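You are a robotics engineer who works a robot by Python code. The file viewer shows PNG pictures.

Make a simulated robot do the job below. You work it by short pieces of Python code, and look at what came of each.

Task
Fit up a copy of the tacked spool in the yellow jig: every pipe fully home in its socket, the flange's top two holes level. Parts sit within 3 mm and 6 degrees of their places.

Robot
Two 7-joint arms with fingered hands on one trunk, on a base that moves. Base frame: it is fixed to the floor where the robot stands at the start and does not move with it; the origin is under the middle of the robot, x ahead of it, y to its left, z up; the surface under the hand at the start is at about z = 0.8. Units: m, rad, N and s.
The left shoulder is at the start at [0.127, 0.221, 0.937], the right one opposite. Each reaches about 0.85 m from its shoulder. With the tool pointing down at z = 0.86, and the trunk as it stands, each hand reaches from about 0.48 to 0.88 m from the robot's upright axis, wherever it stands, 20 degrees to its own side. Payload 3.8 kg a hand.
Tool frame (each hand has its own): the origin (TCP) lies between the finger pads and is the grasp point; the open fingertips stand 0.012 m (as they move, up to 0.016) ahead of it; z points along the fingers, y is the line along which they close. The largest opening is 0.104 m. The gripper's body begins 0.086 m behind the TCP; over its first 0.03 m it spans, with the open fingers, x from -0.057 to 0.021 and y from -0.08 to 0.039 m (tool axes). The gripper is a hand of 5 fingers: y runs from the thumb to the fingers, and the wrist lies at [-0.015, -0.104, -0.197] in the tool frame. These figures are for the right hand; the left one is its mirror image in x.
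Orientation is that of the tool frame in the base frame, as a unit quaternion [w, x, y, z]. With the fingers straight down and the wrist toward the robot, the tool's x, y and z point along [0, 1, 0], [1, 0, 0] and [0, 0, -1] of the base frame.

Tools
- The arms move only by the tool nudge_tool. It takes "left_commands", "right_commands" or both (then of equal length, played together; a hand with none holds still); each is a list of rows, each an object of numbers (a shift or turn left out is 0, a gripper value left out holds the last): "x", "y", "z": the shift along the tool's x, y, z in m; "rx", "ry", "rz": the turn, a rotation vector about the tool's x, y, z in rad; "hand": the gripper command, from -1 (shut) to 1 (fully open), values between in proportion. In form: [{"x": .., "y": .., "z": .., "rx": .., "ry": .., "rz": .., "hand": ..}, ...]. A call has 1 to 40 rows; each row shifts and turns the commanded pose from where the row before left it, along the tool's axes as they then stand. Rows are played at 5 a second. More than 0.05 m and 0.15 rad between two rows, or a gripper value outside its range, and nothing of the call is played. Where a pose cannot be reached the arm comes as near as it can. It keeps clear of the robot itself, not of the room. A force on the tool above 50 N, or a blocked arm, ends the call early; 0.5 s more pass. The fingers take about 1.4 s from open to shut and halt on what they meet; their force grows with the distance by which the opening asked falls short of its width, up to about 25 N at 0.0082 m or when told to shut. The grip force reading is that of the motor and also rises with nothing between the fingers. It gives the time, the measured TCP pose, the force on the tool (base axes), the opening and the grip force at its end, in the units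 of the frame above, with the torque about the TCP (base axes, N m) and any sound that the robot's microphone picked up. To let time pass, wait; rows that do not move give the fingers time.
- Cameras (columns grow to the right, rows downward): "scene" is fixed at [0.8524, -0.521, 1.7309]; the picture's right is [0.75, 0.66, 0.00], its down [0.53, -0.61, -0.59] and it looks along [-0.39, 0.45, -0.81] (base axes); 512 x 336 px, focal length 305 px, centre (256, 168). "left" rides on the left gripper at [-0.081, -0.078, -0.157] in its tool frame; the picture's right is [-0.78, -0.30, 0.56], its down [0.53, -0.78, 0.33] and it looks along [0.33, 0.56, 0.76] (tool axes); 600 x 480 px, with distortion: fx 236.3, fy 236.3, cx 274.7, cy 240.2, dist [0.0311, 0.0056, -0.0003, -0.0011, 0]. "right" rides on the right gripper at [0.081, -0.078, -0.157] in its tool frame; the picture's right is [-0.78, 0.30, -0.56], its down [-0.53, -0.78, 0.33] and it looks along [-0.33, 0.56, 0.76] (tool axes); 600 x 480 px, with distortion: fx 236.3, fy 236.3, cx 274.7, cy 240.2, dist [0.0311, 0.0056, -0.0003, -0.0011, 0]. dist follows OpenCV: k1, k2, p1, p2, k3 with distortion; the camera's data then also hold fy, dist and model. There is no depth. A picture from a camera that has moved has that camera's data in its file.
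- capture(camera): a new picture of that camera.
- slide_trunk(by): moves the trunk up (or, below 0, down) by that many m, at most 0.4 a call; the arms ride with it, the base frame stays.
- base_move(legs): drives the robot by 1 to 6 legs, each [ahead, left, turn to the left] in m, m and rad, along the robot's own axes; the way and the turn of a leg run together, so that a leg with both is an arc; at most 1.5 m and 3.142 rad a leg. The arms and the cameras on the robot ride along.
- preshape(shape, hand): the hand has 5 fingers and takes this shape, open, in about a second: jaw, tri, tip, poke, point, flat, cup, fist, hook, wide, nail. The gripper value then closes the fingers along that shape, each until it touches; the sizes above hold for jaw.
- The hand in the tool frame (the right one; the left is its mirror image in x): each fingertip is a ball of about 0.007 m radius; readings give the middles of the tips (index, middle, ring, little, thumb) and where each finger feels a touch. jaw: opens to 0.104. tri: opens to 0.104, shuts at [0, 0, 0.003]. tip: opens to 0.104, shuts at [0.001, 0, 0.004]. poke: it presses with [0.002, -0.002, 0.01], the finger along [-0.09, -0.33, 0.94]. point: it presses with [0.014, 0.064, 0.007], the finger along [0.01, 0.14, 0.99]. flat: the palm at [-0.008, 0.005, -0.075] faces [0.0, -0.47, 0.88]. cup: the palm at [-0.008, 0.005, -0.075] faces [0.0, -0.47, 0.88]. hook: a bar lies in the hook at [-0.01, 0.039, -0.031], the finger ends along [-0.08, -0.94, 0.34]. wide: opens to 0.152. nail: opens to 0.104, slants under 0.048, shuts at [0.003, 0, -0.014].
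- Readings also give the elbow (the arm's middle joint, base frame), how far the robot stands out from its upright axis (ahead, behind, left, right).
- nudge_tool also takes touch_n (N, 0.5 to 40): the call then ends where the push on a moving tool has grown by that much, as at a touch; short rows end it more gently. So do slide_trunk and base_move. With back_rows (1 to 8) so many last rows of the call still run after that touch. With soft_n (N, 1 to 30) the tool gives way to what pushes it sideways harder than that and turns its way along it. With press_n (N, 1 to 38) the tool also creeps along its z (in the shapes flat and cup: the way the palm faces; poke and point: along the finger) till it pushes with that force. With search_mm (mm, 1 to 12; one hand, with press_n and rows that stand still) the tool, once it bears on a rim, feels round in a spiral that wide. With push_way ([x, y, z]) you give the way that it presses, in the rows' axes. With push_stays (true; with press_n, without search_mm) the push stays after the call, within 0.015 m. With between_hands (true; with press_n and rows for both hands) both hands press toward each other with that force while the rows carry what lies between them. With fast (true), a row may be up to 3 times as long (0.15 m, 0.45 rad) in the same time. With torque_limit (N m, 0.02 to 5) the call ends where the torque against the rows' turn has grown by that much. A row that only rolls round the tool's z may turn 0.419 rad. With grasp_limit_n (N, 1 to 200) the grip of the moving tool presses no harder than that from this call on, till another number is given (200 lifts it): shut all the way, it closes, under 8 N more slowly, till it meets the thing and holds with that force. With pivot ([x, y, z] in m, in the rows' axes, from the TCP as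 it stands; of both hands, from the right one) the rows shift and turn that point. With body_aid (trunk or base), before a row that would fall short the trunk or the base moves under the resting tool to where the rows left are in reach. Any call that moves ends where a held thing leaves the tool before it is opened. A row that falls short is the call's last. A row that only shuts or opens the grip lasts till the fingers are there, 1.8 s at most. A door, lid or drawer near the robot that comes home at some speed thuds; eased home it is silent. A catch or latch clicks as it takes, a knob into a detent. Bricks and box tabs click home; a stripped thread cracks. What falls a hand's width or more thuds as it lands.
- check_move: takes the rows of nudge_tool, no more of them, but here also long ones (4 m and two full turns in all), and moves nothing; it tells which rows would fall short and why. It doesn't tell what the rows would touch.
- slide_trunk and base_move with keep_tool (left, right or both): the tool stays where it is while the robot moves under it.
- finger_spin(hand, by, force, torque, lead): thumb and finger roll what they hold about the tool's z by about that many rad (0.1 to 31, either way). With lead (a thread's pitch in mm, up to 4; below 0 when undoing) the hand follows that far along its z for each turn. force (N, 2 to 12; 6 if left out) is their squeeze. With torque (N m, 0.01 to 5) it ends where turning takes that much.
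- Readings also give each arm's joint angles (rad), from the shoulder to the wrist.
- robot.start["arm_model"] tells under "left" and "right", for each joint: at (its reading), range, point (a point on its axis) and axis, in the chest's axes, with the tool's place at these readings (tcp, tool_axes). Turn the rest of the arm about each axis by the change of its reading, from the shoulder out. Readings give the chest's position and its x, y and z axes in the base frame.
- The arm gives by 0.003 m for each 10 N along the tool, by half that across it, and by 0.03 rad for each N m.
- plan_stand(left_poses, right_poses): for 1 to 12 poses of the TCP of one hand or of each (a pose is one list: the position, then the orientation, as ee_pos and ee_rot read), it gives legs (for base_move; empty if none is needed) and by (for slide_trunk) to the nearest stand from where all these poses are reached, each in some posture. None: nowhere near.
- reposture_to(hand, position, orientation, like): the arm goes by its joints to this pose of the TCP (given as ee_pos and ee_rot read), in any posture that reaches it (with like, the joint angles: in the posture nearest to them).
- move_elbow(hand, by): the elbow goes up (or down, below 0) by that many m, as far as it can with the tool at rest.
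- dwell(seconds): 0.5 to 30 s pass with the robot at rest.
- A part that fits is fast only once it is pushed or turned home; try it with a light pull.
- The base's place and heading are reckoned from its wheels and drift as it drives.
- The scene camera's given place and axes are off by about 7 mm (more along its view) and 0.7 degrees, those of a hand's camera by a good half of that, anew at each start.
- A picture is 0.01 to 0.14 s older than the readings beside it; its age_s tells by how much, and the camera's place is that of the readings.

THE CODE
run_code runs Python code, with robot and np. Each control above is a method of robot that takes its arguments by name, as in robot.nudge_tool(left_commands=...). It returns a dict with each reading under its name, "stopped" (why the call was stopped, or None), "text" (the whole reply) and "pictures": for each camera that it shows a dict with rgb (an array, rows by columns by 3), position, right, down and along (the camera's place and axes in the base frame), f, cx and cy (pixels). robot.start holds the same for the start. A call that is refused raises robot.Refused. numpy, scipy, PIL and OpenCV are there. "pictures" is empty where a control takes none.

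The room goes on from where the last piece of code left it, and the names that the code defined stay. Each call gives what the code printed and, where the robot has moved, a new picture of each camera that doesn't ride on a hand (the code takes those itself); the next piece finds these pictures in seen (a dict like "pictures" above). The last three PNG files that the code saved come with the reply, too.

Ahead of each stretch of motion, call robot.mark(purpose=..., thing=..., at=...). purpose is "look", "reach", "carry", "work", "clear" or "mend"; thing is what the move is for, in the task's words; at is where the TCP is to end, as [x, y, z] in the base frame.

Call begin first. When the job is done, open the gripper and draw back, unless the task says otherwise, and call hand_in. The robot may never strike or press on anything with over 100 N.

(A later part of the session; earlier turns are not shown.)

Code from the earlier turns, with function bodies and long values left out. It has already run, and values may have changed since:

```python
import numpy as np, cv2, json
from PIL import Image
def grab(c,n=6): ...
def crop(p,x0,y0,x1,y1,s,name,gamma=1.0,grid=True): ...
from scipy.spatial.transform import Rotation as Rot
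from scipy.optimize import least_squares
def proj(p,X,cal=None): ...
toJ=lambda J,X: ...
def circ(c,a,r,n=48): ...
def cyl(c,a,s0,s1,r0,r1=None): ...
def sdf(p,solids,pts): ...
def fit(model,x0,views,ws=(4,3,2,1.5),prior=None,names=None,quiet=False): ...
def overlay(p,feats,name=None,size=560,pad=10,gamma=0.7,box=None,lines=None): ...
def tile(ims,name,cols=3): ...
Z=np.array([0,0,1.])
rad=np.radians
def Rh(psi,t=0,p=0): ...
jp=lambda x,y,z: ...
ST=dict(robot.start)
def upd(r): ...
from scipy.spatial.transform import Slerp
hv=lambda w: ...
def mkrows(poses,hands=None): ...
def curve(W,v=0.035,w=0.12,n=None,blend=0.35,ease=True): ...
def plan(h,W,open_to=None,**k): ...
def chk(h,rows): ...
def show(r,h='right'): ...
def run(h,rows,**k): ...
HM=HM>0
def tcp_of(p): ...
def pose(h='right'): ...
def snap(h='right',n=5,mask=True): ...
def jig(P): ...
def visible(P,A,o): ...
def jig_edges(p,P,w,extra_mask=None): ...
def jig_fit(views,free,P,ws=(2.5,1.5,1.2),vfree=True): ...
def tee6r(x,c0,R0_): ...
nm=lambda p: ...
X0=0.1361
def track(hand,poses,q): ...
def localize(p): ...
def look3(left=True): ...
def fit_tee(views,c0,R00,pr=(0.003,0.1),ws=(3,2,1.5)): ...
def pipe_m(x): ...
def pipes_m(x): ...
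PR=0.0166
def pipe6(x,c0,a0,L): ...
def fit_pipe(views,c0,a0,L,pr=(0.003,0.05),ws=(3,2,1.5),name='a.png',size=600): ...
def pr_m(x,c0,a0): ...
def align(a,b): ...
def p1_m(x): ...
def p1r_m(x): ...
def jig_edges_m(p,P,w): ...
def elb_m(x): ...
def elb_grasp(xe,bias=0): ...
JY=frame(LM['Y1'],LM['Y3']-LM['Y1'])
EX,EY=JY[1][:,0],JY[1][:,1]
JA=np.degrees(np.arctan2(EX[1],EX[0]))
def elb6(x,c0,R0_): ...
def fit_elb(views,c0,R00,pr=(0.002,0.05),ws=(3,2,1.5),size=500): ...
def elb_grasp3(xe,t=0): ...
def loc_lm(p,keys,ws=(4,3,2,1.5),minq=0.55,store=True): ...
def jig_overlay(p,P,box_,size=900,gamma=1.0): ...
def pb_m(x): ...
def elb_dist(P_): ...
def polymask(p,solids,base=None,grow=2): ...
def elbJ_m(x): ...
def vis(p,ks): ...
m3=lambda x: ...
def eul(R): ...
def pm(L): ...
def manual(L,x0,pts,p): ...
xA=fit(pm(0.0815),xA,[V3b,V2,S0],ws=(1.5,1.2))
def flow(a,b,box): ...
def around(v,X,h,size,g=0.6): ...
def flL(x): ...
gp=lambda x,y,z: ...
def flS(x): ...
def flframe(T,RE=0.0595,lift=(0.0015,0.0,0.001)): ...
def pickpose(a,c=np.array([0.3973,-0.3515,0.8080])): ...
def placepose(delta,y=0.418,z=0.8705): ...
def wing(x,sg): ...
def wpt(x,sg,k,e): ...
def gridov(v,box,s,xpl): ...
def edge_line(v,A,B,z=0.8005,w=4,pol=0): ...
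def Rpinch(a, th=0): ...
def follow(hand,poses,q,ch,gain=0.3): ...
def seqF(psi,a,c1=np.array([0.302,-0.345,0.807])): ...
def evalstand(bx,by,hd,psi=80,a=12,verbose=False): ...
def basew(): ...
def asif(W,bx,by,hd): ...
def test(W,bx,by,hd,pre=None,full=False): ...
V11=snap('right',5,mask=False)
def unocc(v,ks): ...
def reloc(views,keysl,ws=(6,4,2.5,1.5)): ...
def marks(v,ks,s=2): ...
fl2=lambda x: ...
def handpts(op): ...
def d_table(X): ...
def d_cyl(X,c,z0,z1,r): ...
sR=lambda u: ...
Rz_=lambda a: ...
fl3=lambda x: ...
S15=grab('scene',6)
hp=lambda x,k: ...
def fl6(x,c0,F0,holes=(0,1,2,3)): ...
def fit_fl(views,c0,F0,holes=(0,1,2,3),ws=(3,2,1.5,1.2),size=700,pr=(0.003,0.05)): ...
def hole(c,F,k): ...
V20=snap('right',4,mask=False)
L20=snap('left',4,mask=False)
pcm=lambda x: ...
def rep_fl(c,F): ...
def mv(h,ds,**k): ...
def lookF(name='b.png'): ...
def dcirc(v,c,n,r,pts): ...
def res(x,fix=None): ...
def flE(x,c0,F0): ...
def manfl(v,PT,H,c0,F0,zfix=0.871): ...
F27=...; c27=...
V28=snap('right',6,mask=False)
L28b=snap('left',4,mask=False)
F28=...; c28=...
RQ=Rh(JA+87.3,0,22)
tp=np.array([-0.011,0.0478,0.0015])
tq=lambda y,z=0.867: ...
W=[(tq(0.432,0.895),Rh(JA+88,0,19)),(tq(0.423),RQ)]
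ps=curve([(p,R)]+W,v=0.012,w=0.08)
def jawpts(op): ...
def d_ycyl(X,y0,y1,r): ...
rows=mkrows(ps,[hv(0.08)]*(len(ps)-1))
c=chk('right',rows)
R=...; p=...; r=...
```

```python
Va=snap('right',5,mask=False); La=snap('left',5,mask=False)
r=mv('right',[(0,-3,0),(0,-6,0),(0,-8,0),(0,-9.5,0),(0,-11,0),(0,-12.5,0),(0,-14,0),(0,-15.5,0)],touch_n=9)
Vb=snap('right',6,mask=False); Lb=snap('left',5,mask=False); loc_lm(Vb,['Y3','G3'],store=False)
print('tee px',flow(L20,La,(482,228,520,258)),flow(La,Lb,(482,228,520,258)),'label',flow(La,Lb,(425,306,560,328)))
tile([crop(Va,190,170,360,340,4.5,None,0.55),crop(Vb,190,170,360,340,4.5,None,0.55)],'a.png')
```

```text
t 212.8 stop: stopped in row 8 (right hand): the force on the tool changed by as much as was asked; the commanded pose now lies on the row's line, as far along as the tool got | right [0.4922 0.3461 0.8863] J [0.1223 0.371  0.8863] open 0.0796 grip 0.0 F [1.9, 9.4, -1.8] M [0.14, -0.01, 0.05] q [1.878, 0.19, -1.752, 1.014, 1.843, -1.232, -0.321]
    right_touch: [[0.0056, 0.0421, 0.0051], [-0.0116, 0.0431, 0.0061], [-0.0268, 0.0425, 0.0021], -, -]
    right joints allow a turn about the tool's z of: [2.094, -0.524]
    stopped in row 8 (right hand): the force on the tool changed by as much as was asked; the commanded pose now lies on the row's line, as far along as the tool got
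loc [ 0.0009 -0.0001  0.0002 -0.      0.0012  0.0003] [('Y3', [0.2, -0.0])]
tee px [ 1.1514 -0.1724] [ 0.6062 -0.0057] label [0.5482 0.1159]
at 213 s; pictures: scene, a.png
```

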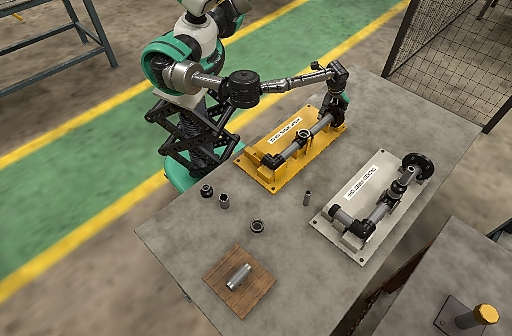

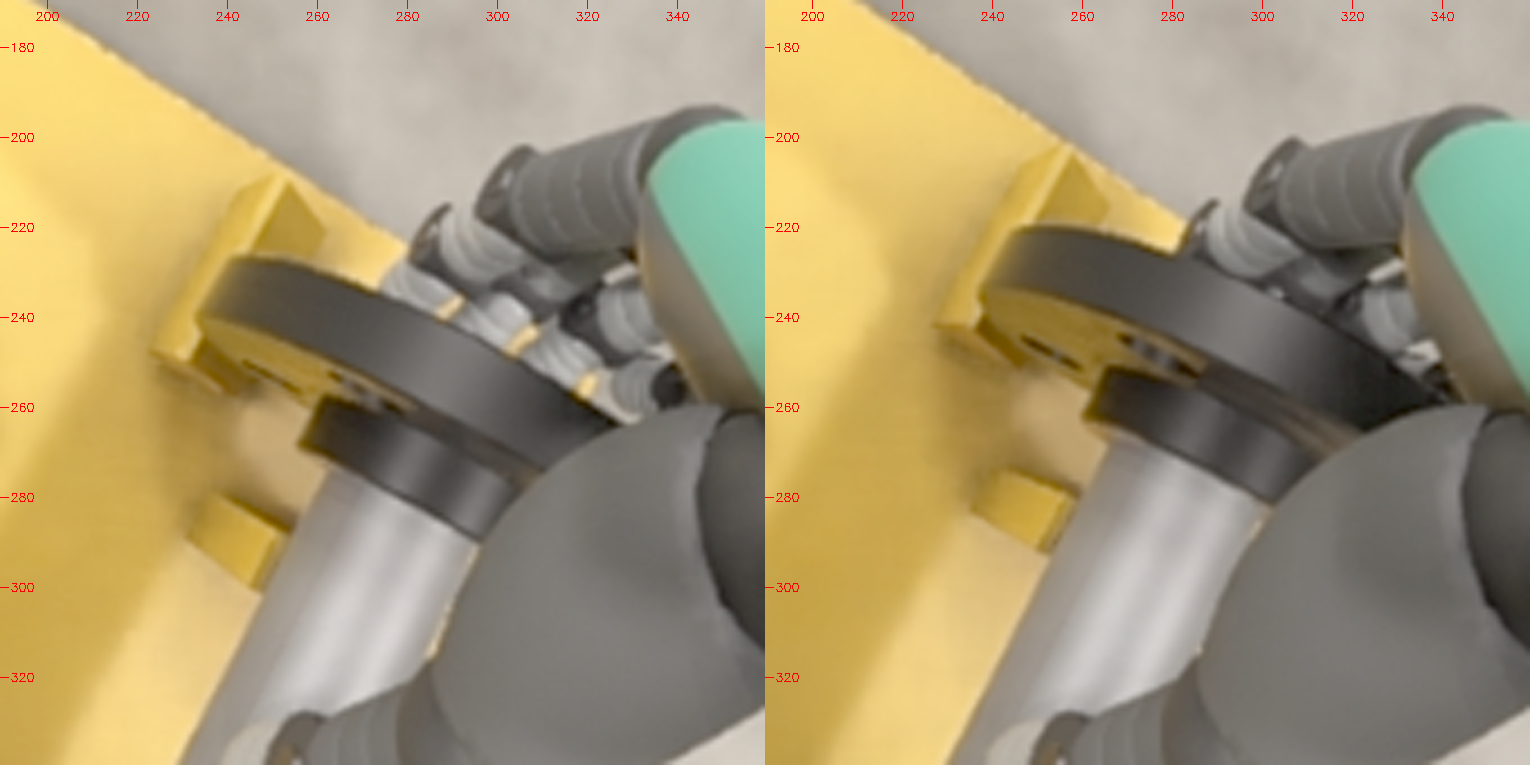

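```python
p,R=pose()
robot.mark(purpose='clear',thing='flange',at=list(map(float,p+EY*0.015+Z*0.09)))
rows=plan('right',[(p+EY*0.014+Z*0.008,R),(p+EY*0.02+Z*0.06,Rh(JA+86,0,10)),(p+EY*0.005+Z*0.095,Rh(JA+82,0,3))],v=0.02,w=0.09)
c=chk('right',rows)
if 'every row' in c['text']:
    r=run('right',rows)
    V29=snap('right',6,mask=False); L29b=snap('left',6,mask=False); loc_lm(V29,unocc(V29,['Y3','G3']),store=False); loc_lm(L29b,['Y3','G3'],store=False)
    Image.fromarray(V29['rgb']).save('r.png'); crop(L29b,350,200,600,320,5,'l.png',0.7)
```

```text
CHECK 8 every row is in reach
right fingertips at the last pose, as now bent (base frame): [[0.499, 0.395, 0.974], [0.516, 0.392, 0.974], [0.532, 0.388, 0.978], [0.547, 0.386, 0.992], [0.485, 0.301, 0.981]]
t 214.9 stop: None | right [0.4929 0.3484 0.9818] J [0.123  0.3733 0.9818] open 0.0798 grip 0.0 F [-0.1, -0.3, -0.1] M [0.02, 0.02, 0.02] q [1.962, 0.429, -1.628, 1.314, 1.817, -1.068, -0.147]
    right joints allow a turn about the tool's z of: [2.443, -0.873]
loc [ 0.0002 -0.0008  0.      0.0013  0.0003  0.0007] [('Y3', [0.1, -0.3])]
loc [ 0.0004  0.0001 -0.0002 -0.0005  0.0026 -0.0001] [('Y3', [0.3, 0.1]), ('G3', [0.1, 0.0])]
at 215 s; pictures: scene, r.png, l.png
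```

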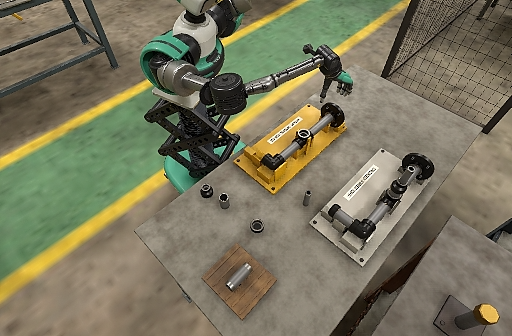

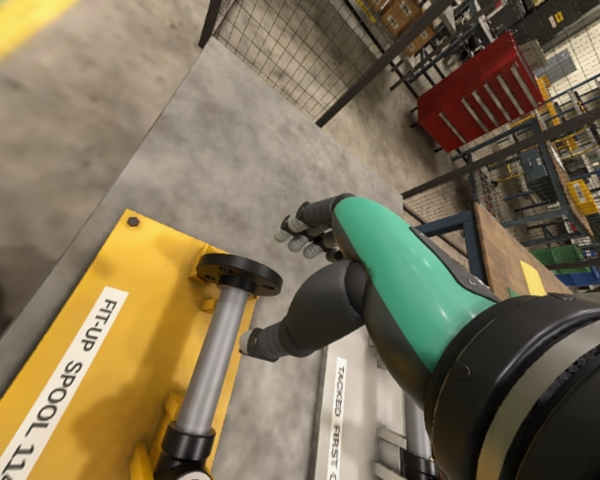

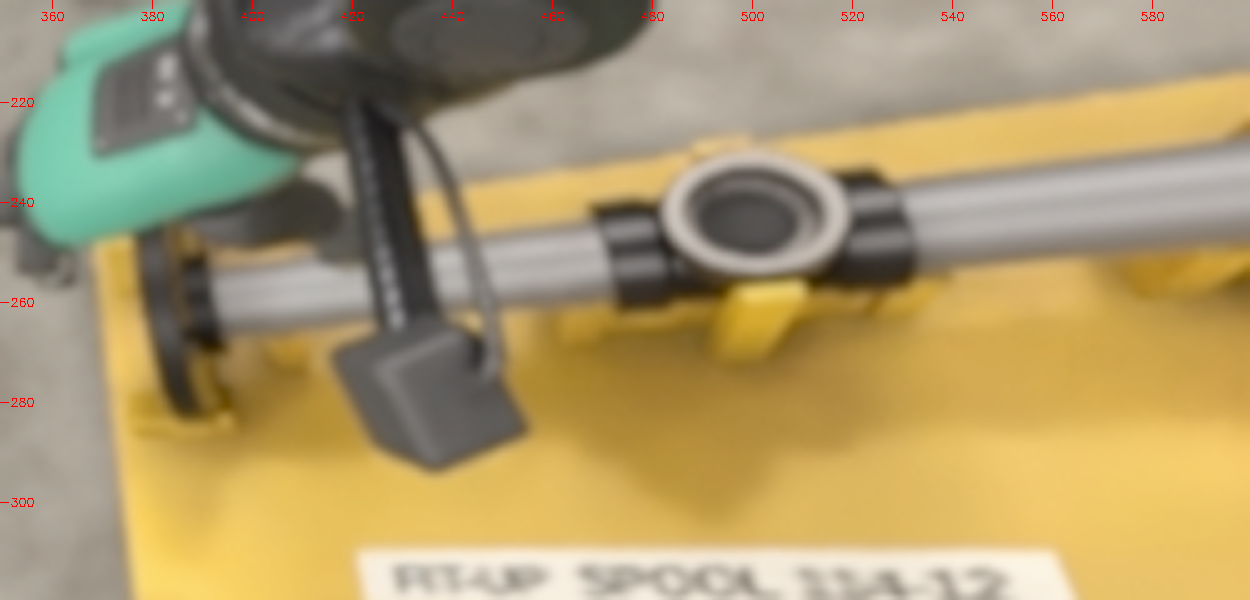

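```python
def flE(x,c0,F0):
    F=Rot.from_rotvec(x[3:6]).as_matrix()@F0; c=c0+x[:3]; n=F[:,2]
    return [([cyl(c,n,-0.0065,0.0065,0.054)],1)]+[([circ(hole(c,F,k),n,0.0078)],1) for k in (0,2,3)]
S29=grab('scene',8); m=np.zeros((336,512),bool); m[110:135,312:331]=True; S29['mask']=m
m=np.zeros((480,600),np.uint8); cv2.fillPoly(m,[np.array([[217,278],[252,283],[250,320],[210,320]])],1); V29['mask']=(m>0)|HM
x=fit(lambda x:flE(x,c28,F28),np.zeros(6),[V29,S29],ws=(2,1.5,1.2),prior=[0.002,0.003,0.0002,0.05,0.05,0.05])
c29,F29=c28+x[:3],Rot.from_rotvec(x[3:6]).as_matrix()@F28; rep_fl(c29,F29)
tile([overlay(v,flE(x,c28,F28),size=600,gamma=0.55) for v in (V29,S29)],'a.png')
fit(lambda x:[([circ(jp(x[0],x[1],0.9095),Z,0.0165)],1)],[0.136,0.210],[nm(L29b)],ws=(2,1.5))
cA=np.array([0.6500,-0.3376,0.8315]); RA=Rh(-2.1,0,0)
W=[(np.array([0.57,0.02,1.0]),Rh(42)),(cA+Z*0.10+[-0.015,0.05,0],Rh(3)),(cA+Z*0.05,RA)]
rows=plan('right',W,v=0.04,w=0.125); c=chk('right',rows)
if 'every row' in c['text']:
    robot.mark(purpose='reach',thing='short pipe',at=list(map(float,cA)))
    r=run('right',rows); r=upd(robot.preshape(shape='tri',hand='right'))
    V30=snap('right',6,mask=False); Image.fromarray(V30['rgb']).save('r.png')
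```

```text
[-0.     -0.002   0.0003 -0.0232  0.0252  0.0207] med res 0.2 309
flange J [0.1367 0.3992 0.8712] yaw -0.0 hub up 0.2 roll -0.0 mouth [0.1367 0.3816 0.8713]
[0.1365 0.2116] med res 0.12 70
CHECK 21 every row is in reach
right fingertips at the last pose, as now bent (base frame): [[0.696, -0.335, 0.878], [0.696, -0.352, 0.878], [0.695, -0.368, 0.882], [0.694, -0.383, 0.896], [0.601, -0.337, 0.879]]
t 219.5 stop: None | right [ 0.6504 -0.3387  0.8801] J [ 0.3262 -0.3017  0.8801] open 0.0798 grip 0.0 F [0.3, 0.3, 0.0] M [-0.01, 0.06, -0.02] q [1.712, 1.459, -1.574, 1.033, 1.625, -0.869, -0.052]
    right joints allow a turn about the tool's z of: [1.745, -0.524]
at 221 s; pictures: scene, a.png, r.png
```

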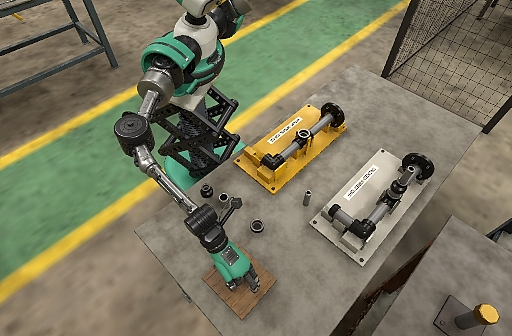

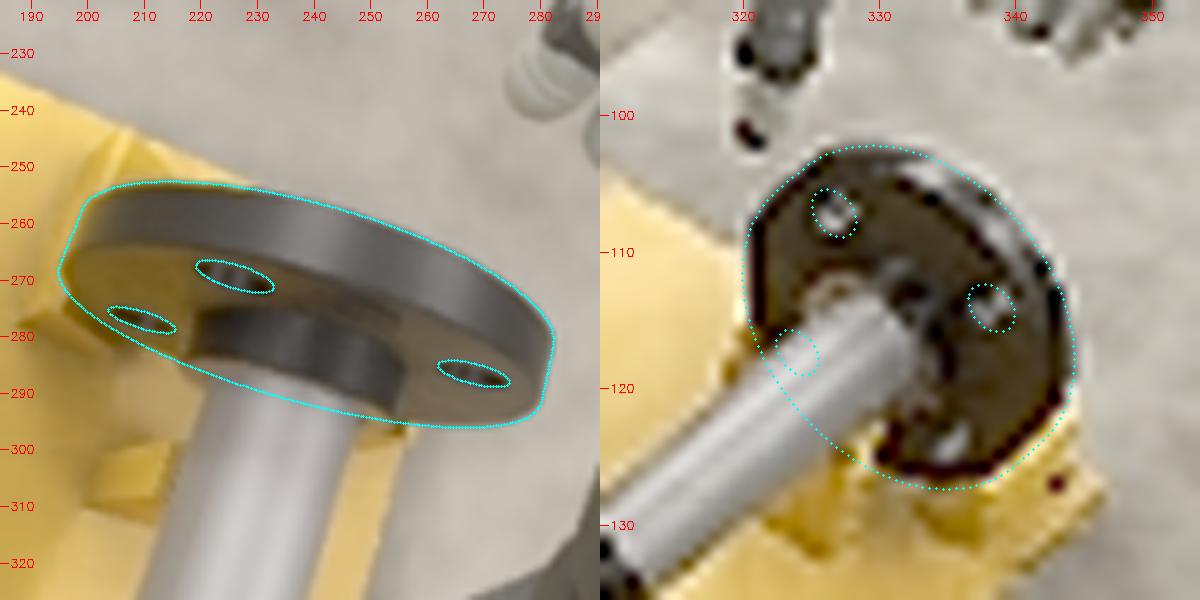

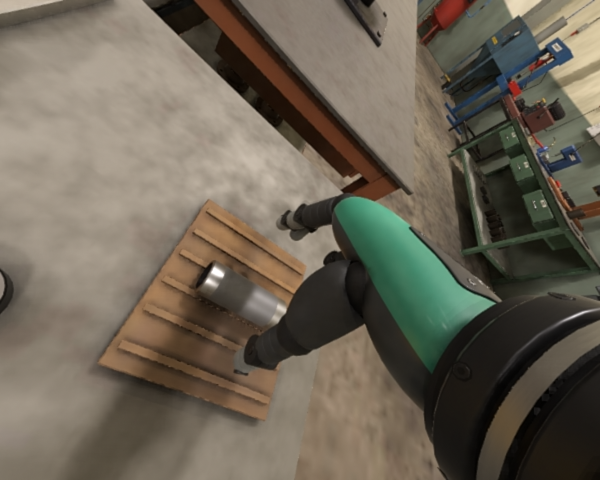

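```python
V30['mask']=HM
xA2=fit(pm(0.0815),xA,[V30],ws=(3,2,1.5),prior=[0.01,0.01,0.03,0.0002]); p,R=tcp_of(V30); print(p,R.T@(np.array([xA2[0],xA2[1],xA2[3]])-p))
overlay(V30,pm(0.0815)(xA2),'a.png',size=800,gamma=0.6)
```

```text
[ 0.6558 -0.3412  1.5339  0.809 ] med res 0.28 124
[ 0.6513 -0.3373  0.8815] [-0.0034  0.0045  0.0725]
at 221 s; pictures: a.png
```

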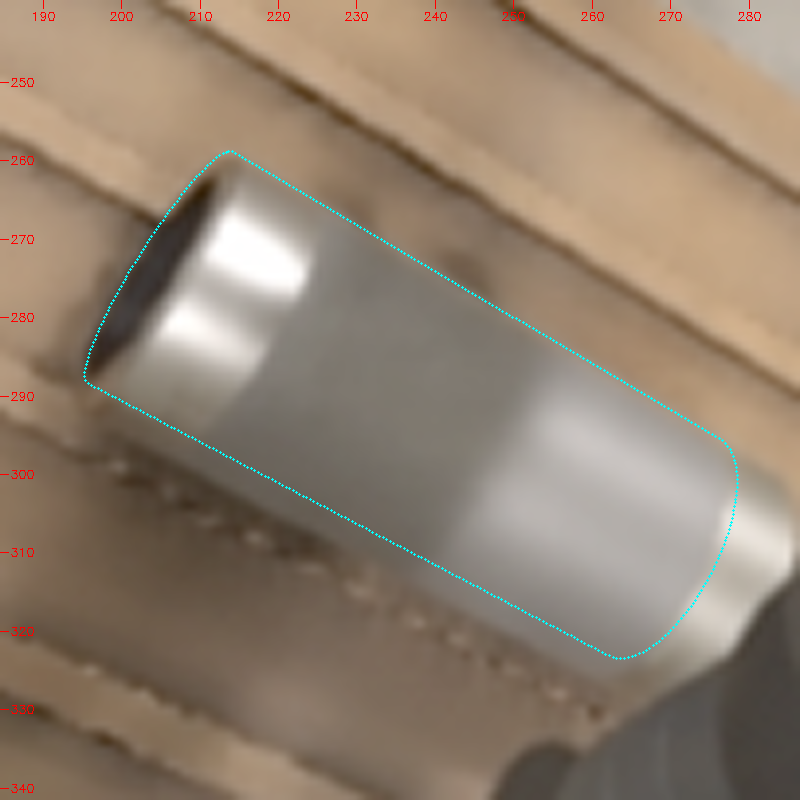

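```python
pts=np.array([(225,265.5),(250,280),(277,296),(212,298.5),(240,314),(262,326),(286,308),(277,323),(202.5,272)],float)
s=least_squares(lambda x:sdf(V30,pm(0.0815)([x[0],x[1],x[2],0.829])[0][0],pts),xA[:3],x_scale=1e-3); print(s.x,np.round(s.fun,1))
xA2=np.r_[s.x,0.829]; overlay(V30,pm(0.0815)(xA2),'a.png',size=600,gamma=0.6)
p,R=tcp_of(V30); print(R.T@(xA2[[0,1,3]]-p), pose()[0])
```

```text
[ 0.6478 -0.3376  1.5275] [-1.1 -0.7 -0.5 -1.1 -0.4 -0.1  1.2 -0.9  0.2]
[-0.0002 -0.0037  0.0525] [ 0.6502 -0.3386  0.8803]
at 221 s; pictures: a.png
```

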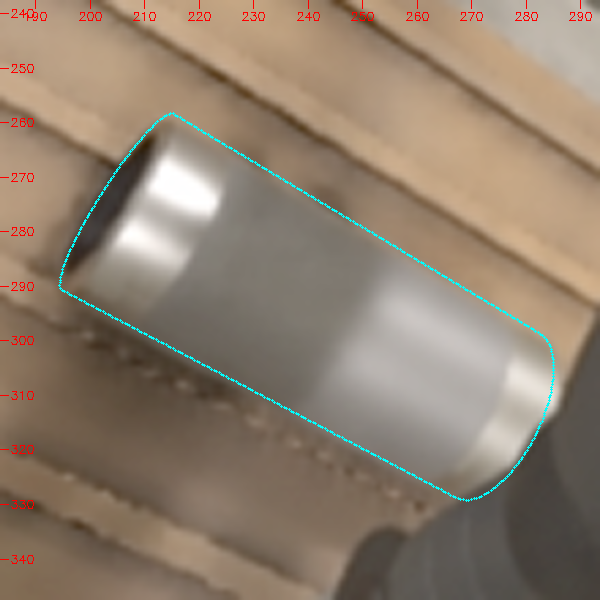

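```python
p,R=pose(); tg=p+R@[-0.0007,-0.0033,0.0508]
ps=curve([(p,R),(tg,Rh(-2.3))],v=0.0095); n=len(ps)-1
rows=mkrows(ps,[hv(0.05)]*n)
r=run('right',rows,touch_n=5)
r=run('right',[dict(hand=hv(0.0265))]); print(r['right_fingertips'])
V31=snap('right',4,mask=False); V31['mask']=HM
x31=fit(lambda x:pm(0.0815)([x[0],x[1],x[2],0.829]),xA2[:3],[V31],ws=(3,2,1.5)); p,R=tcp_of(V31); print(R.T@(np.r_[x31[:2],0.829]-p))
overlay(V31,pm(0.0815)(np.r_[x31,0.829]),'a.png',size=700,gamma=0.6,pad=20)
```

```text
t 223.4 stop: None | right [ 0.6472 -0.3384  0.8315] J [ 0.3229 -0.3016  0.8315] open 0.0494 grip 0.1 F [0.8, 0.3, 0.6] M [-0.01, 0.0, -0.02] q [1.599, 1.445, -1.607, 1.018, 1.705, -0.745, -0.072]
    right joints allow a turn about the tool's z of: [1.571, -0.524]
t 224.9 stop: None | right [ 0.6473 -0.3383  0.8315] J [ 0.323  -0.3015  0.8315] open 0.0294 grip 13.7 F [-0.4, 0.0, -0.8] M [-0.01, 0.0, -0.02] q [1.599, 1.445, -1.607, 1.019, 1.705, -0.745, -0.07]
    left_mean force: [0.14, -0.03, 0.11]
    right_mean force: [0.01, -0.09, -0.12]
    right_touch: [[0.0087, 0.0169, 0.0041], [-0.0089, 0.0173, 0.0034], -, -, [0.0001, -0.0159, 0.0022]]
    right joints allow a turn about the tool's z of: [1.571, -0.524]
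[[0.0093, 0.0218, 0.0035], [-0.0091, 0.0219, 0.0031], [-0.025, -0.0066, -0.0614], [-0.036, -0.0071, -0.0671], [-0.0002, -0.0205, 0.0013]]
[ 0.6484 -0.339   1.5396] med res 0.2 131
[-0.0004  0.0005  0.0021]
at 225 s; pictures: scene, a.png
```

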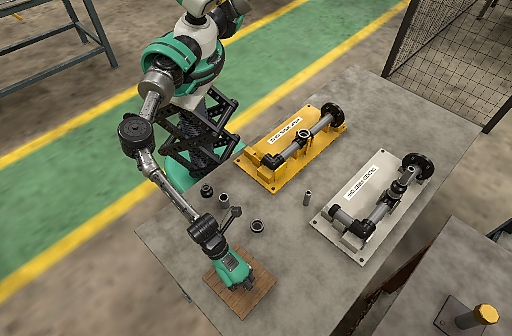

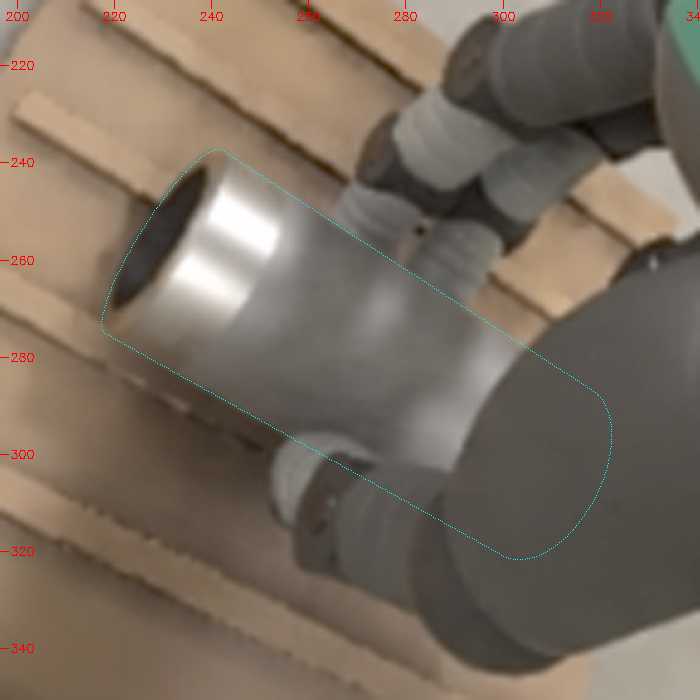

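```python
p,R=pose(); RT=Rh(JA+90)
tA=jp(0.0515,0.0468,0.8725)
robot.mark(purpose='carry',thing='short pipe',at=list(map(float,tA)))
W=[(p+Z*0.02,R),(p+Z*0.085+[-0.03,0.04,0],Rh(10)),(tA+Z*0.075+[0.02,-0.05,0],Rh(76)),(tA+Z*0.05,RT),(tA+Z*0.022,RT)]
rows=plan('right',W,v=0.028,w=0.11); c=chk('right',rows)
if 'every row' in c['text']:
    r=run('right',rows)
    V32=snap('right',6,mask=False); Image.fromarray(V32['rgb']).save('r.png')
```

```text
CHECK 21 every row is in reach
right fingertips at the last pose, as now bent (base frame): [[0.394, 0.05, 0.891], [0.412, 0.049, 0.892], [0.426, 0.019, 0.956], [0.437, 0.018, 0.962], [0.4, 0.007, 0.893]]
t 229.6 stop: None | right [0.3997 0.0281 0.8945] J [0.0514 0.0475 0.8945] open 0.0303 grip 11.3 F [-1.2, -0.3, -1.8] M [-0.01, -0.01, 0.03] q [1.693, 1.623, -1.517, 2.173, 1.976, -1.026, -0.724]
    right_touch: [[0.0082, 0.0175, 0.0035], [-0.0075, 0.0174, 0.0018], -, -, [0.0002, -0.0167, 0.002]]
    right joints allow a turn about the tool's z of: [0.873, -2.793]
at 230 s; pictures: scene, r.png
```

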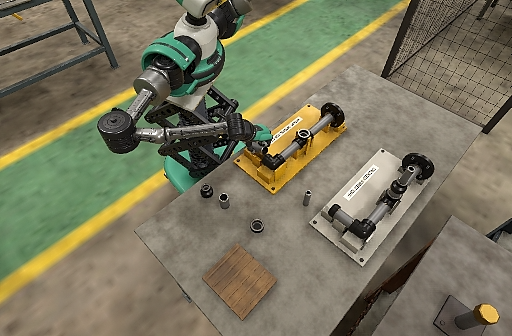

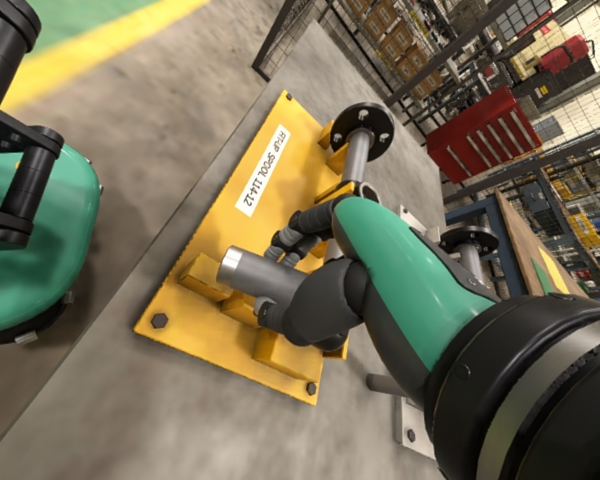

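```python
loc_lm(V32,['Y1','Y2','Y3','G1'],store=False); V32['mask']=HM
p,R=tcp_of(V32)
def pin(x,p,R,L): return [([cyl(p+R@[x[0],x[1],x[2]],R@[1,x[3],x[4]],-L/2,L/2,PR)],0)]
def fitin(v,x0,L,ws=(3,2,1.5,1.2),zfix=None):
    p,R=tcp_of(v); m=lambda y:pin([y[0],y[1],x0[2],y[2],y[3]],p,R,L)
    y=fit(m,[x0[0],x0[1],x0[3],x0[4]],[v],ws=ws); x=np.array([y[0],y[1],x0[2],y[2],y[3]]); c=p+R@x[:3]; a=R@[1,x[3],x[4]]
    print('in tool',x,'J',toJ(JY,c),a@JY[1]); return x,c,a
x32,c32,a32=fitin(V32,[-0.0004,0.0005,0.002,0,0],0.0815)
mk=HM.copy(); mk[240:330,186:300]=True; V20['mask']=mk
xe=fit(m3,[0.136,0.046,0],[V20,nm(V11)],ws=(2,1.5,1.2)); S29['mask']=np.zeros((336,512),bool); xe2=fit(m3,xe,[S29],ws=(1.5,1.2)); xe3=fit(m3,xe,[S15],ws=(1.5,1.2))
S32=grab('scene',6)
tile([overlay(V32,pin(x32,p,R,0.0815),size=550,pad=30),overlay(V20,m3(xe),size=550),overlay(S32,pin(x32,p,R,0.0815)+m3(xe),size=550)],'a.png')
```

```text
loc [-0.0004 -0.0002 -0.0003 -0.0008 -0.0003 -0.0013] [('Y1', [-0.4, -0.0]), ('Y2', [0.1, -0.3]), ('Y3', [-0.2, 0.2]), ('G1', [0.3, 0.1])]
[ 0.0005  0.0004 -0.0888  0.1403] med res 0.25 109
in tool [ 0.0005  0.0004  0.002  -0.0888  0.1403] J [0.051  0.0488 0.891 ] [-1.     -0.0829 -0.1441]
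[ 0.1352  0.0458 -0.0321] med res 0.2 364
[ 0.1347  0.0458 -0.0225] med res 0.21 70
[ 0.1347  0.0458 -0.0183] med res 0.19 70
at 230 s; pictures: a.png
```

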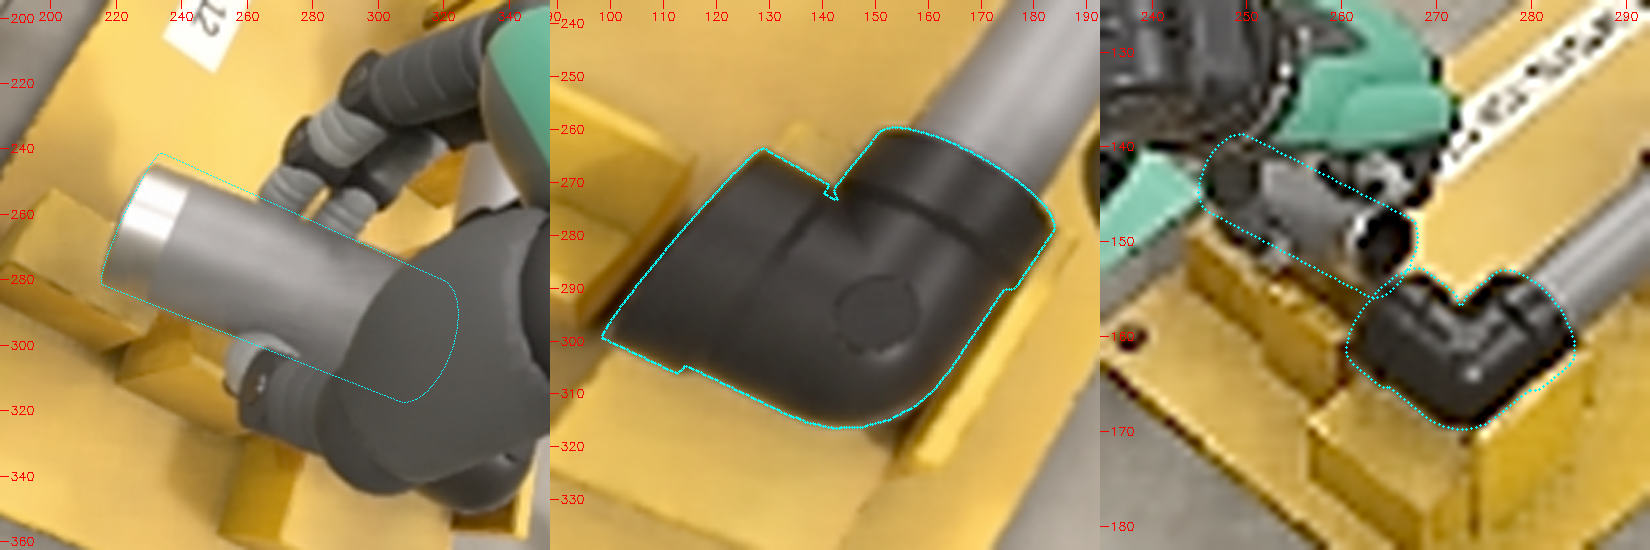

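```python
tile([crop(V32,205,225,315,325,8,None,0.7),crop(S32,240,130,280,166,22,None,0.7)],'a.png'); print(ST['right_fingertips'])
```

```text
[[0.0072, 0.0213, 0.0044], [-0.0092, 0.0223, 0.004], [-0.0247, -0.0041, -0.0661], [-0.0376, -0.0053, -0.0701], [-0.0002, -0.0205, 0.0013]]
at 230 s; pictures: a.png
```

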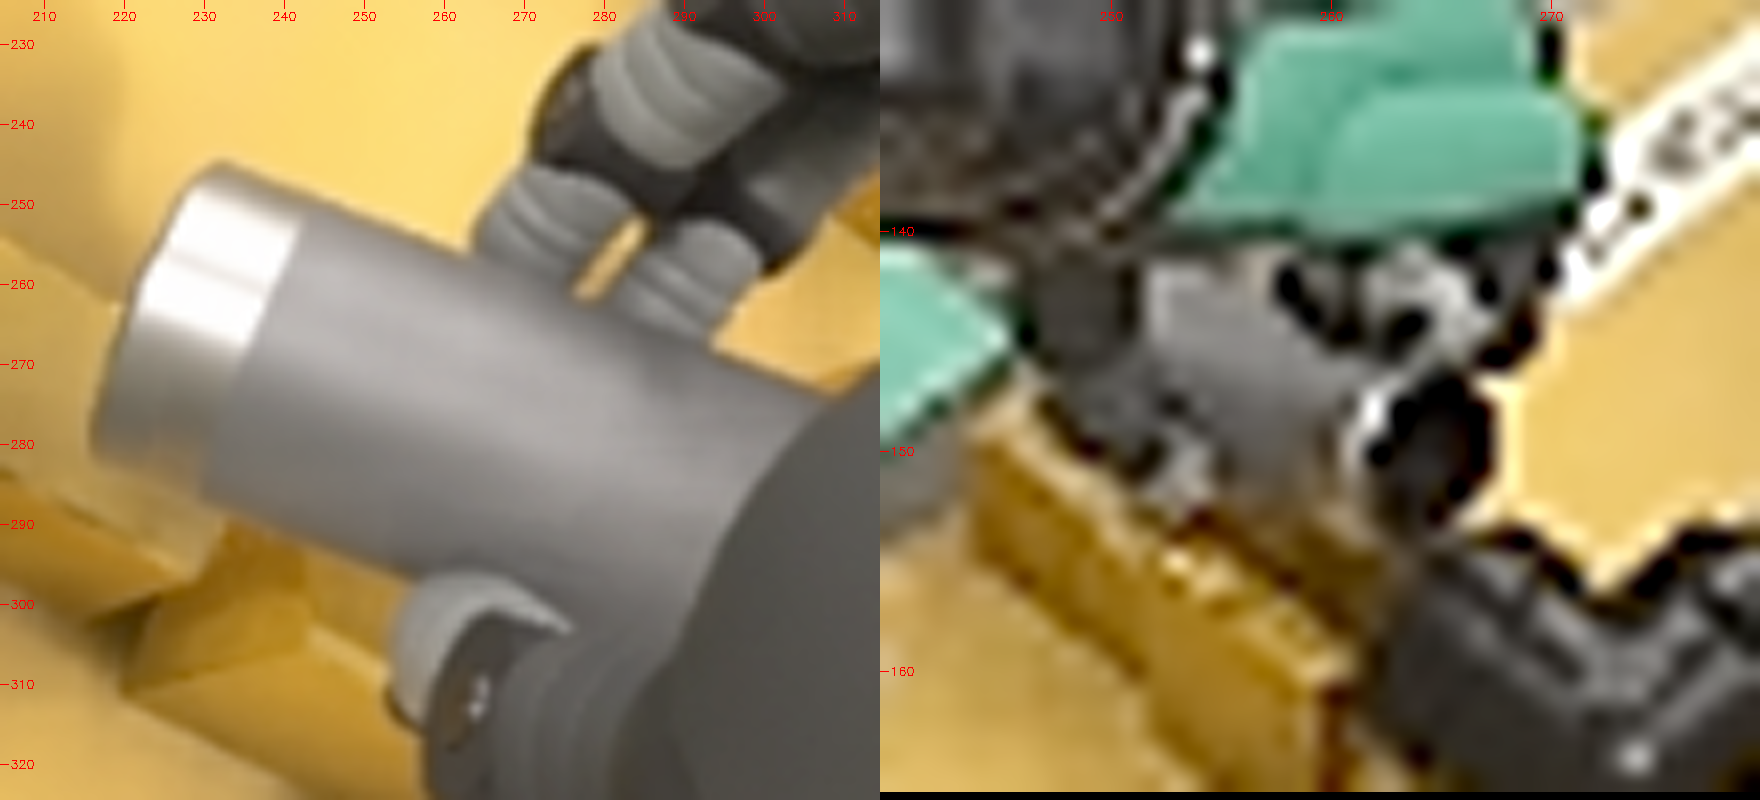

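```python
p,R=tcp_of(V32)
pts=np.array([(235,245.3),(250,251),(262,256),(296,269),(308,274),(218,282),(232,288),(245,293.5),(256,297),(228,246),(221,260),(215.5,277)],float)
def f(x):
    c=p+R@x[:3]; a=R@[1,x[3],x[4]]; a/=np.linalg.norm(a)
    return np.r_[sdf(V32,[cyl(c,a,-0.04075,0.04075,PR)],pts),(proj(S32,c-a*0.04075)-[264.2,149.8])/0.5,(x[1]-0.0005)/0.001,dcirc(V32,c+a*(0.04075-0.0125),a,PR,[(242.3,251),(239,262),(233,274),(230,284)])]
s=least_squares(f,x32,x_scale=1e-3); x32=s.x; c32=p+R@x32[:3]; a32=R@[1,x32[3],x32[4]]; a32/=np.linalg.norm(a32)
print(x32,np.round(s.fun,1)); print('J',toJ(JY,c32),a32@JY[1],'inner end',toJ(JY,c32-a32*0.04075),'tcp',toJ(JY,p))
```

```text
[ 0.0018  0.0008  0.0038 -0.0504  0.316 ] [-0.7 -0.5 -0.7 -0.3 -0.5 -1.2 -0.5  0.1 -0.4 -0.4  0.2 -1.   0.3  1.7  0.3  0.7  0.   0.5  0.1]
J [0.0497 0.0492 0.8892] [-0.9517 -0.041  -0.3043] inner end [0.0885 0.0509 0.9016] tcp [0.0515 0.0484 0.893 ]
at 230 s; pictures: none, as the robot has not moved
```

```python
p,R=pose(); cin=x32[:3]; c0=p+R@cin
R1=Rz_(-2.3)@R@Rot.from_euler('y',rad(16.5)).as_matrix(); print((R1@R.T@a32)@JY[1])
sl=Slerp([0,1],Rot.from_matrix([R,R1]))
seq=[(0.2,0,-0.4,-1),(0.55,0.3,-1.2,-4),(0.85,1.2,-1.8,-8),(1,2.5,-2,-12),(1,3,-2,-15),(1,3,-2,-17),(1,3,-2,-18.5),(1,3,-2,-20),(1,3,-2,-21.5)]
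ps=[(p,R)]
for u,dx,dy,dz in seq:
    Rk=sl(u).as_matrix(); ps.append((c0+(EX*dx+EY*dy+Z*dz)*1e-3-Rk@cin,Rk))
rows=mkrows(ps); c=chk('right',rows)
if 'every row' in c['text']:
    r=run('right',rows,touch_n=3.2); print(r['right_fingertips'])
    V33=snap('right',6,mask=False); S33=grab('scene',6); loc_lm(V33,['Y1','Y2','Y3'],store=False)
    tile([crop(V33,195,215,335,345,6,None,0.7),crop(S33,240,130,290,176,17,None,0.7)],'a.png')
```

```text
[-0.9998 -0.003  -0.0215]
CHECK 9 every row is in reach
right fingertips at the last pose, as now bent (base frame): [[0.399, 0.048, 0.871], [0.415, 0.046, 0.867], [0.447, 0.016, 0.929], [0.459, 0.013, 0.93], [0.402, 0.005, 0.871]]
t 232.1 stop: stopped in row 9 (right hand): the force on the tool changed by as much as was asked; the commanded pose now lies on the row's line, as far along as the tool got | right [0.4037 0.0259 0.877 ] J [0.0555 0.0456 0.877 ] open 0.0296 grip 6.3 F [-1.1, 0.4, -0.7] M [0.01, -0.01, 0.01] q [1.635, 1.496, -1.534, 1.943, 2.169, -1.152, -0.74]
    right_touch: [[0.0089, 0.0176, 0.0036], [-0.0085, 0.0172, 0.0037], -, -, [0.0005, -0.0154, 0.0032]]
    right joints allow a turn about the tool's z of: [3.491, -2.443]
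    stopped in row 9 (right hand): the force on the tool changed by as much as was asked; the commanded pose now lies on the row's line, as far along as the tool got
[[0.0087, 0.0215, 0.0049], [-0.0092, 0.0223, 0.004], [-0.0247, -0.0041, -0.0661], [-0.0376, -0.0053, -0.0701], [0.0016, -0.0226, 0.0035]]
loc [ 0.0003  0.0003  0.0002 -0.0008 -0.0001 -0.0014] [('Y1', [-0.0, 0.3]), ('Y2', [0.2, -0.3]), ('Y3', [-0.0, 0.2])]
at 232 s; pictures: scene, a.png
```

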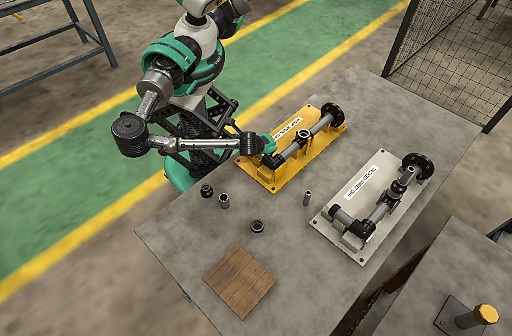

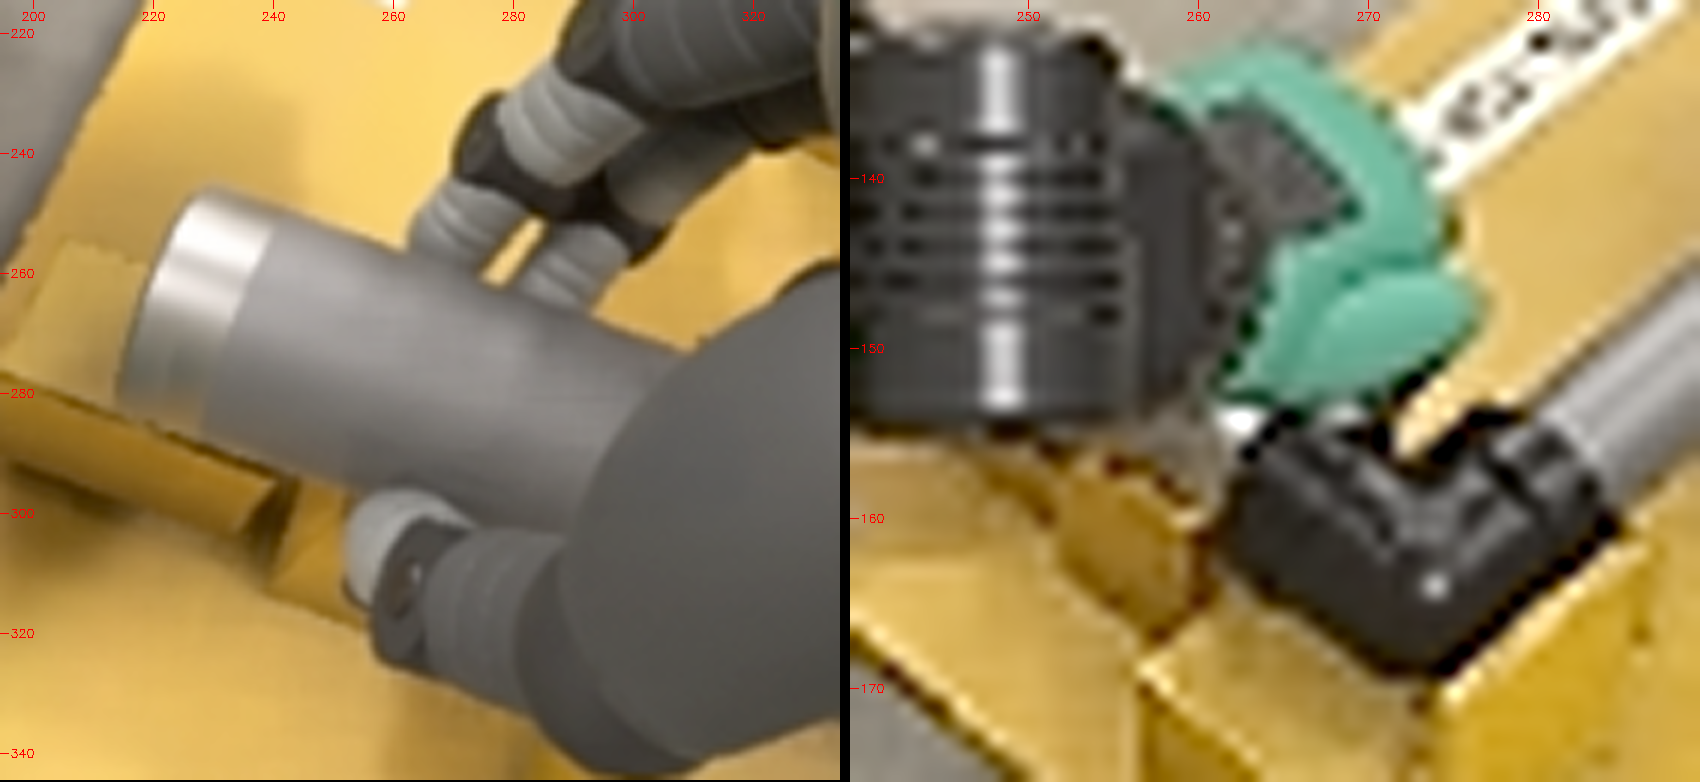

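```python
crop(V33,205,225,315,325,8,'b.png',0.7)
p,R=tcp_of(V33)
pts=np.array([(234,245.5),(248,250.5),(261,255.5),(296,267.8),(309,273),(216,281),(230,287),(243,292),(252,295.5),(225,247.5),(217.5,263),(213.8,276)],float)
def f(x):
    c=p+R@x[:3]; a=R@[1,x[3],x[4]]; a/=np.linalg.norm(a)
    return np.r_[sdf(V33,[cyl(c,a,-0.04075,0.04075,PR-0.0004)],pts),(x[1]-0.0005)/0.001,x[3]/0.04,dcirc(V33,c+a*(0.04075-0.0125),a,PR,[(240.3,251),(236.5,262),(231,275),(228,284)])]
s=least_squares(f,x32,x_scale=1e-3); x33=s.x; c33=p+R@x33[:3]; a33=R@[1,x33[3],x33[4]]; a33/=np.linalg.norm(a33)
print(x33,np.round(s.fun,1)); print('J',toJ(JY,c33),a33@JY[1],'inner end',toJ(JY,c33-a33*0.04075),'tcp',toJ(JY,p))
m=[([cyl(c33,a33,-0.04075,0.04075,PR)],0)]; m2=[([cyl(jp(toJ(JY,c33)[0],0.047,0.8705),EX,-0.04075,0.04075,PR)],0)]
tile([overlay(V33,m,size=500,pad=25),overlay(V33,m2,size=500,pad=25),overlay(S33,m,size=500,pad=12)],'a.png')
```

```text
[ 0.0032  0.001   0.0041 -0.0611  0.3224] [-0.7 -0.4 -0.4  0.7  0.4 -1.1 -0.1  0.2  0.4 -0.5  0.2 -0.8  0.5 -1.5  0.6  0.1  0.4 -0. ]
J [0.0527 0.0473 0.8726] [-0.9994 -0.0146 -0.0311] inner end [0.0934 0.0479 0.8738] tcp [0.0568 0.0461 0.8756]
at 232 s; pictures: b.png, a.png
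```

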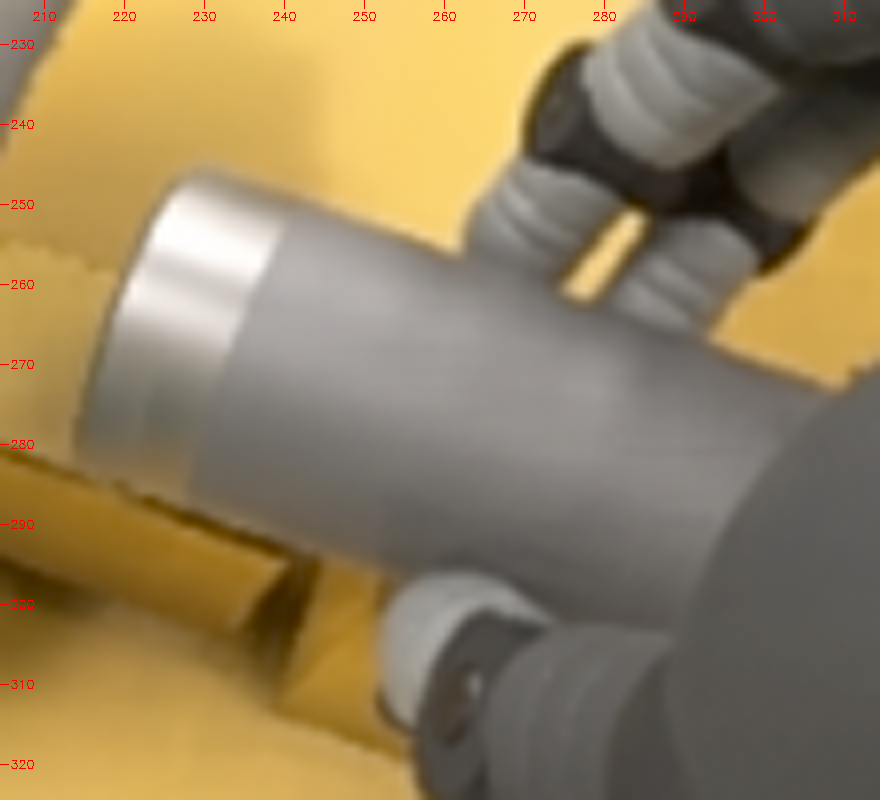

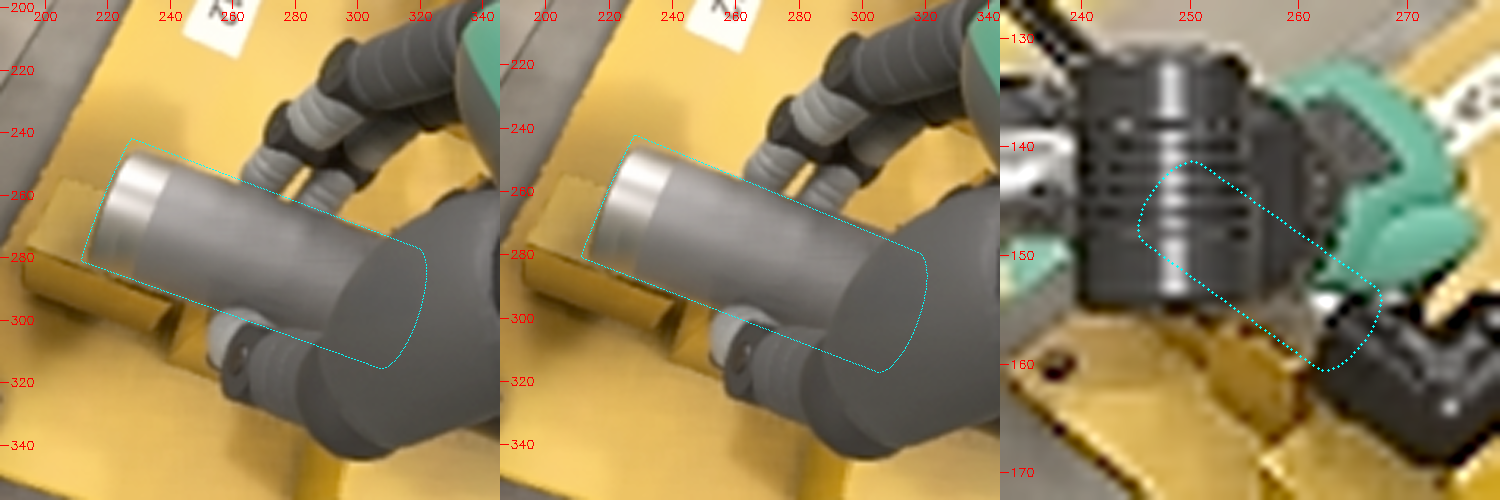

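```python
p,R=pose(); robot.mark(purpose='work',thing='short pipe into the elbow',at=list(map(float,p+EX*0.017)))
r=mv('right',[(0.5,0,-0.8),(2,0,-1.4),(4,0,-1.4),(6,0,-1.4),(8.5,0,-1.4),(11,0,-1.4),(13.5,0,-1.4),(15.5,0,-1.4),(17.5,0,-1.4),(19,0,-1.4)],touch_n=5)
V34=snap('right',6,mask=False); S34=grab('scene',6); loc_lm(V34,['Y1','Y2','Y3'],store=False)
tile([crop(V34,185,215,325,345,6,None,0.7),crop(S34,240,130,290,176,17,None,0.7)],'a.png')
```

```text
t 233.7 stop: stopped in row 5 (right hand): the force on the tool changed by as much as was asked; the commanded pose now lies on the row's line, as far along as the tool got | right [0.4067 0.0272 0.8748] J [0.0584 0.0471 0.8748] open 0.0278 grip 6.0 F [-1.2, 0.7, 0.8] M [0.03, 0.0, -0.02] q [1.63, 1.487, -1.531, 1.929, 2.175, -1.155, -0.745]
    right_touch: [[0.0086, 0.0168, 0.0038], [-0.0105, 0.018, 0.0045], -, -, [0.0011, -0.016, 0.0031]]
    right joints allow a turn about the tool's z of: [3.491, -2.443]
    stopped in row 5 (right hand): the force on the tool changed by as much as was asked; the commanded pose now lies on the row's line, as far along as the tool got
loc [ 0.      0.0003  0.0006 -0.0013 -0.0007 -0.0016] [('Y1', [0.0, 0.2]), ('Y2', [0.1, -0.3]), ('Y3', [-0.2, 0.4])]
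at 234 s; pictures: scene, a.png
```

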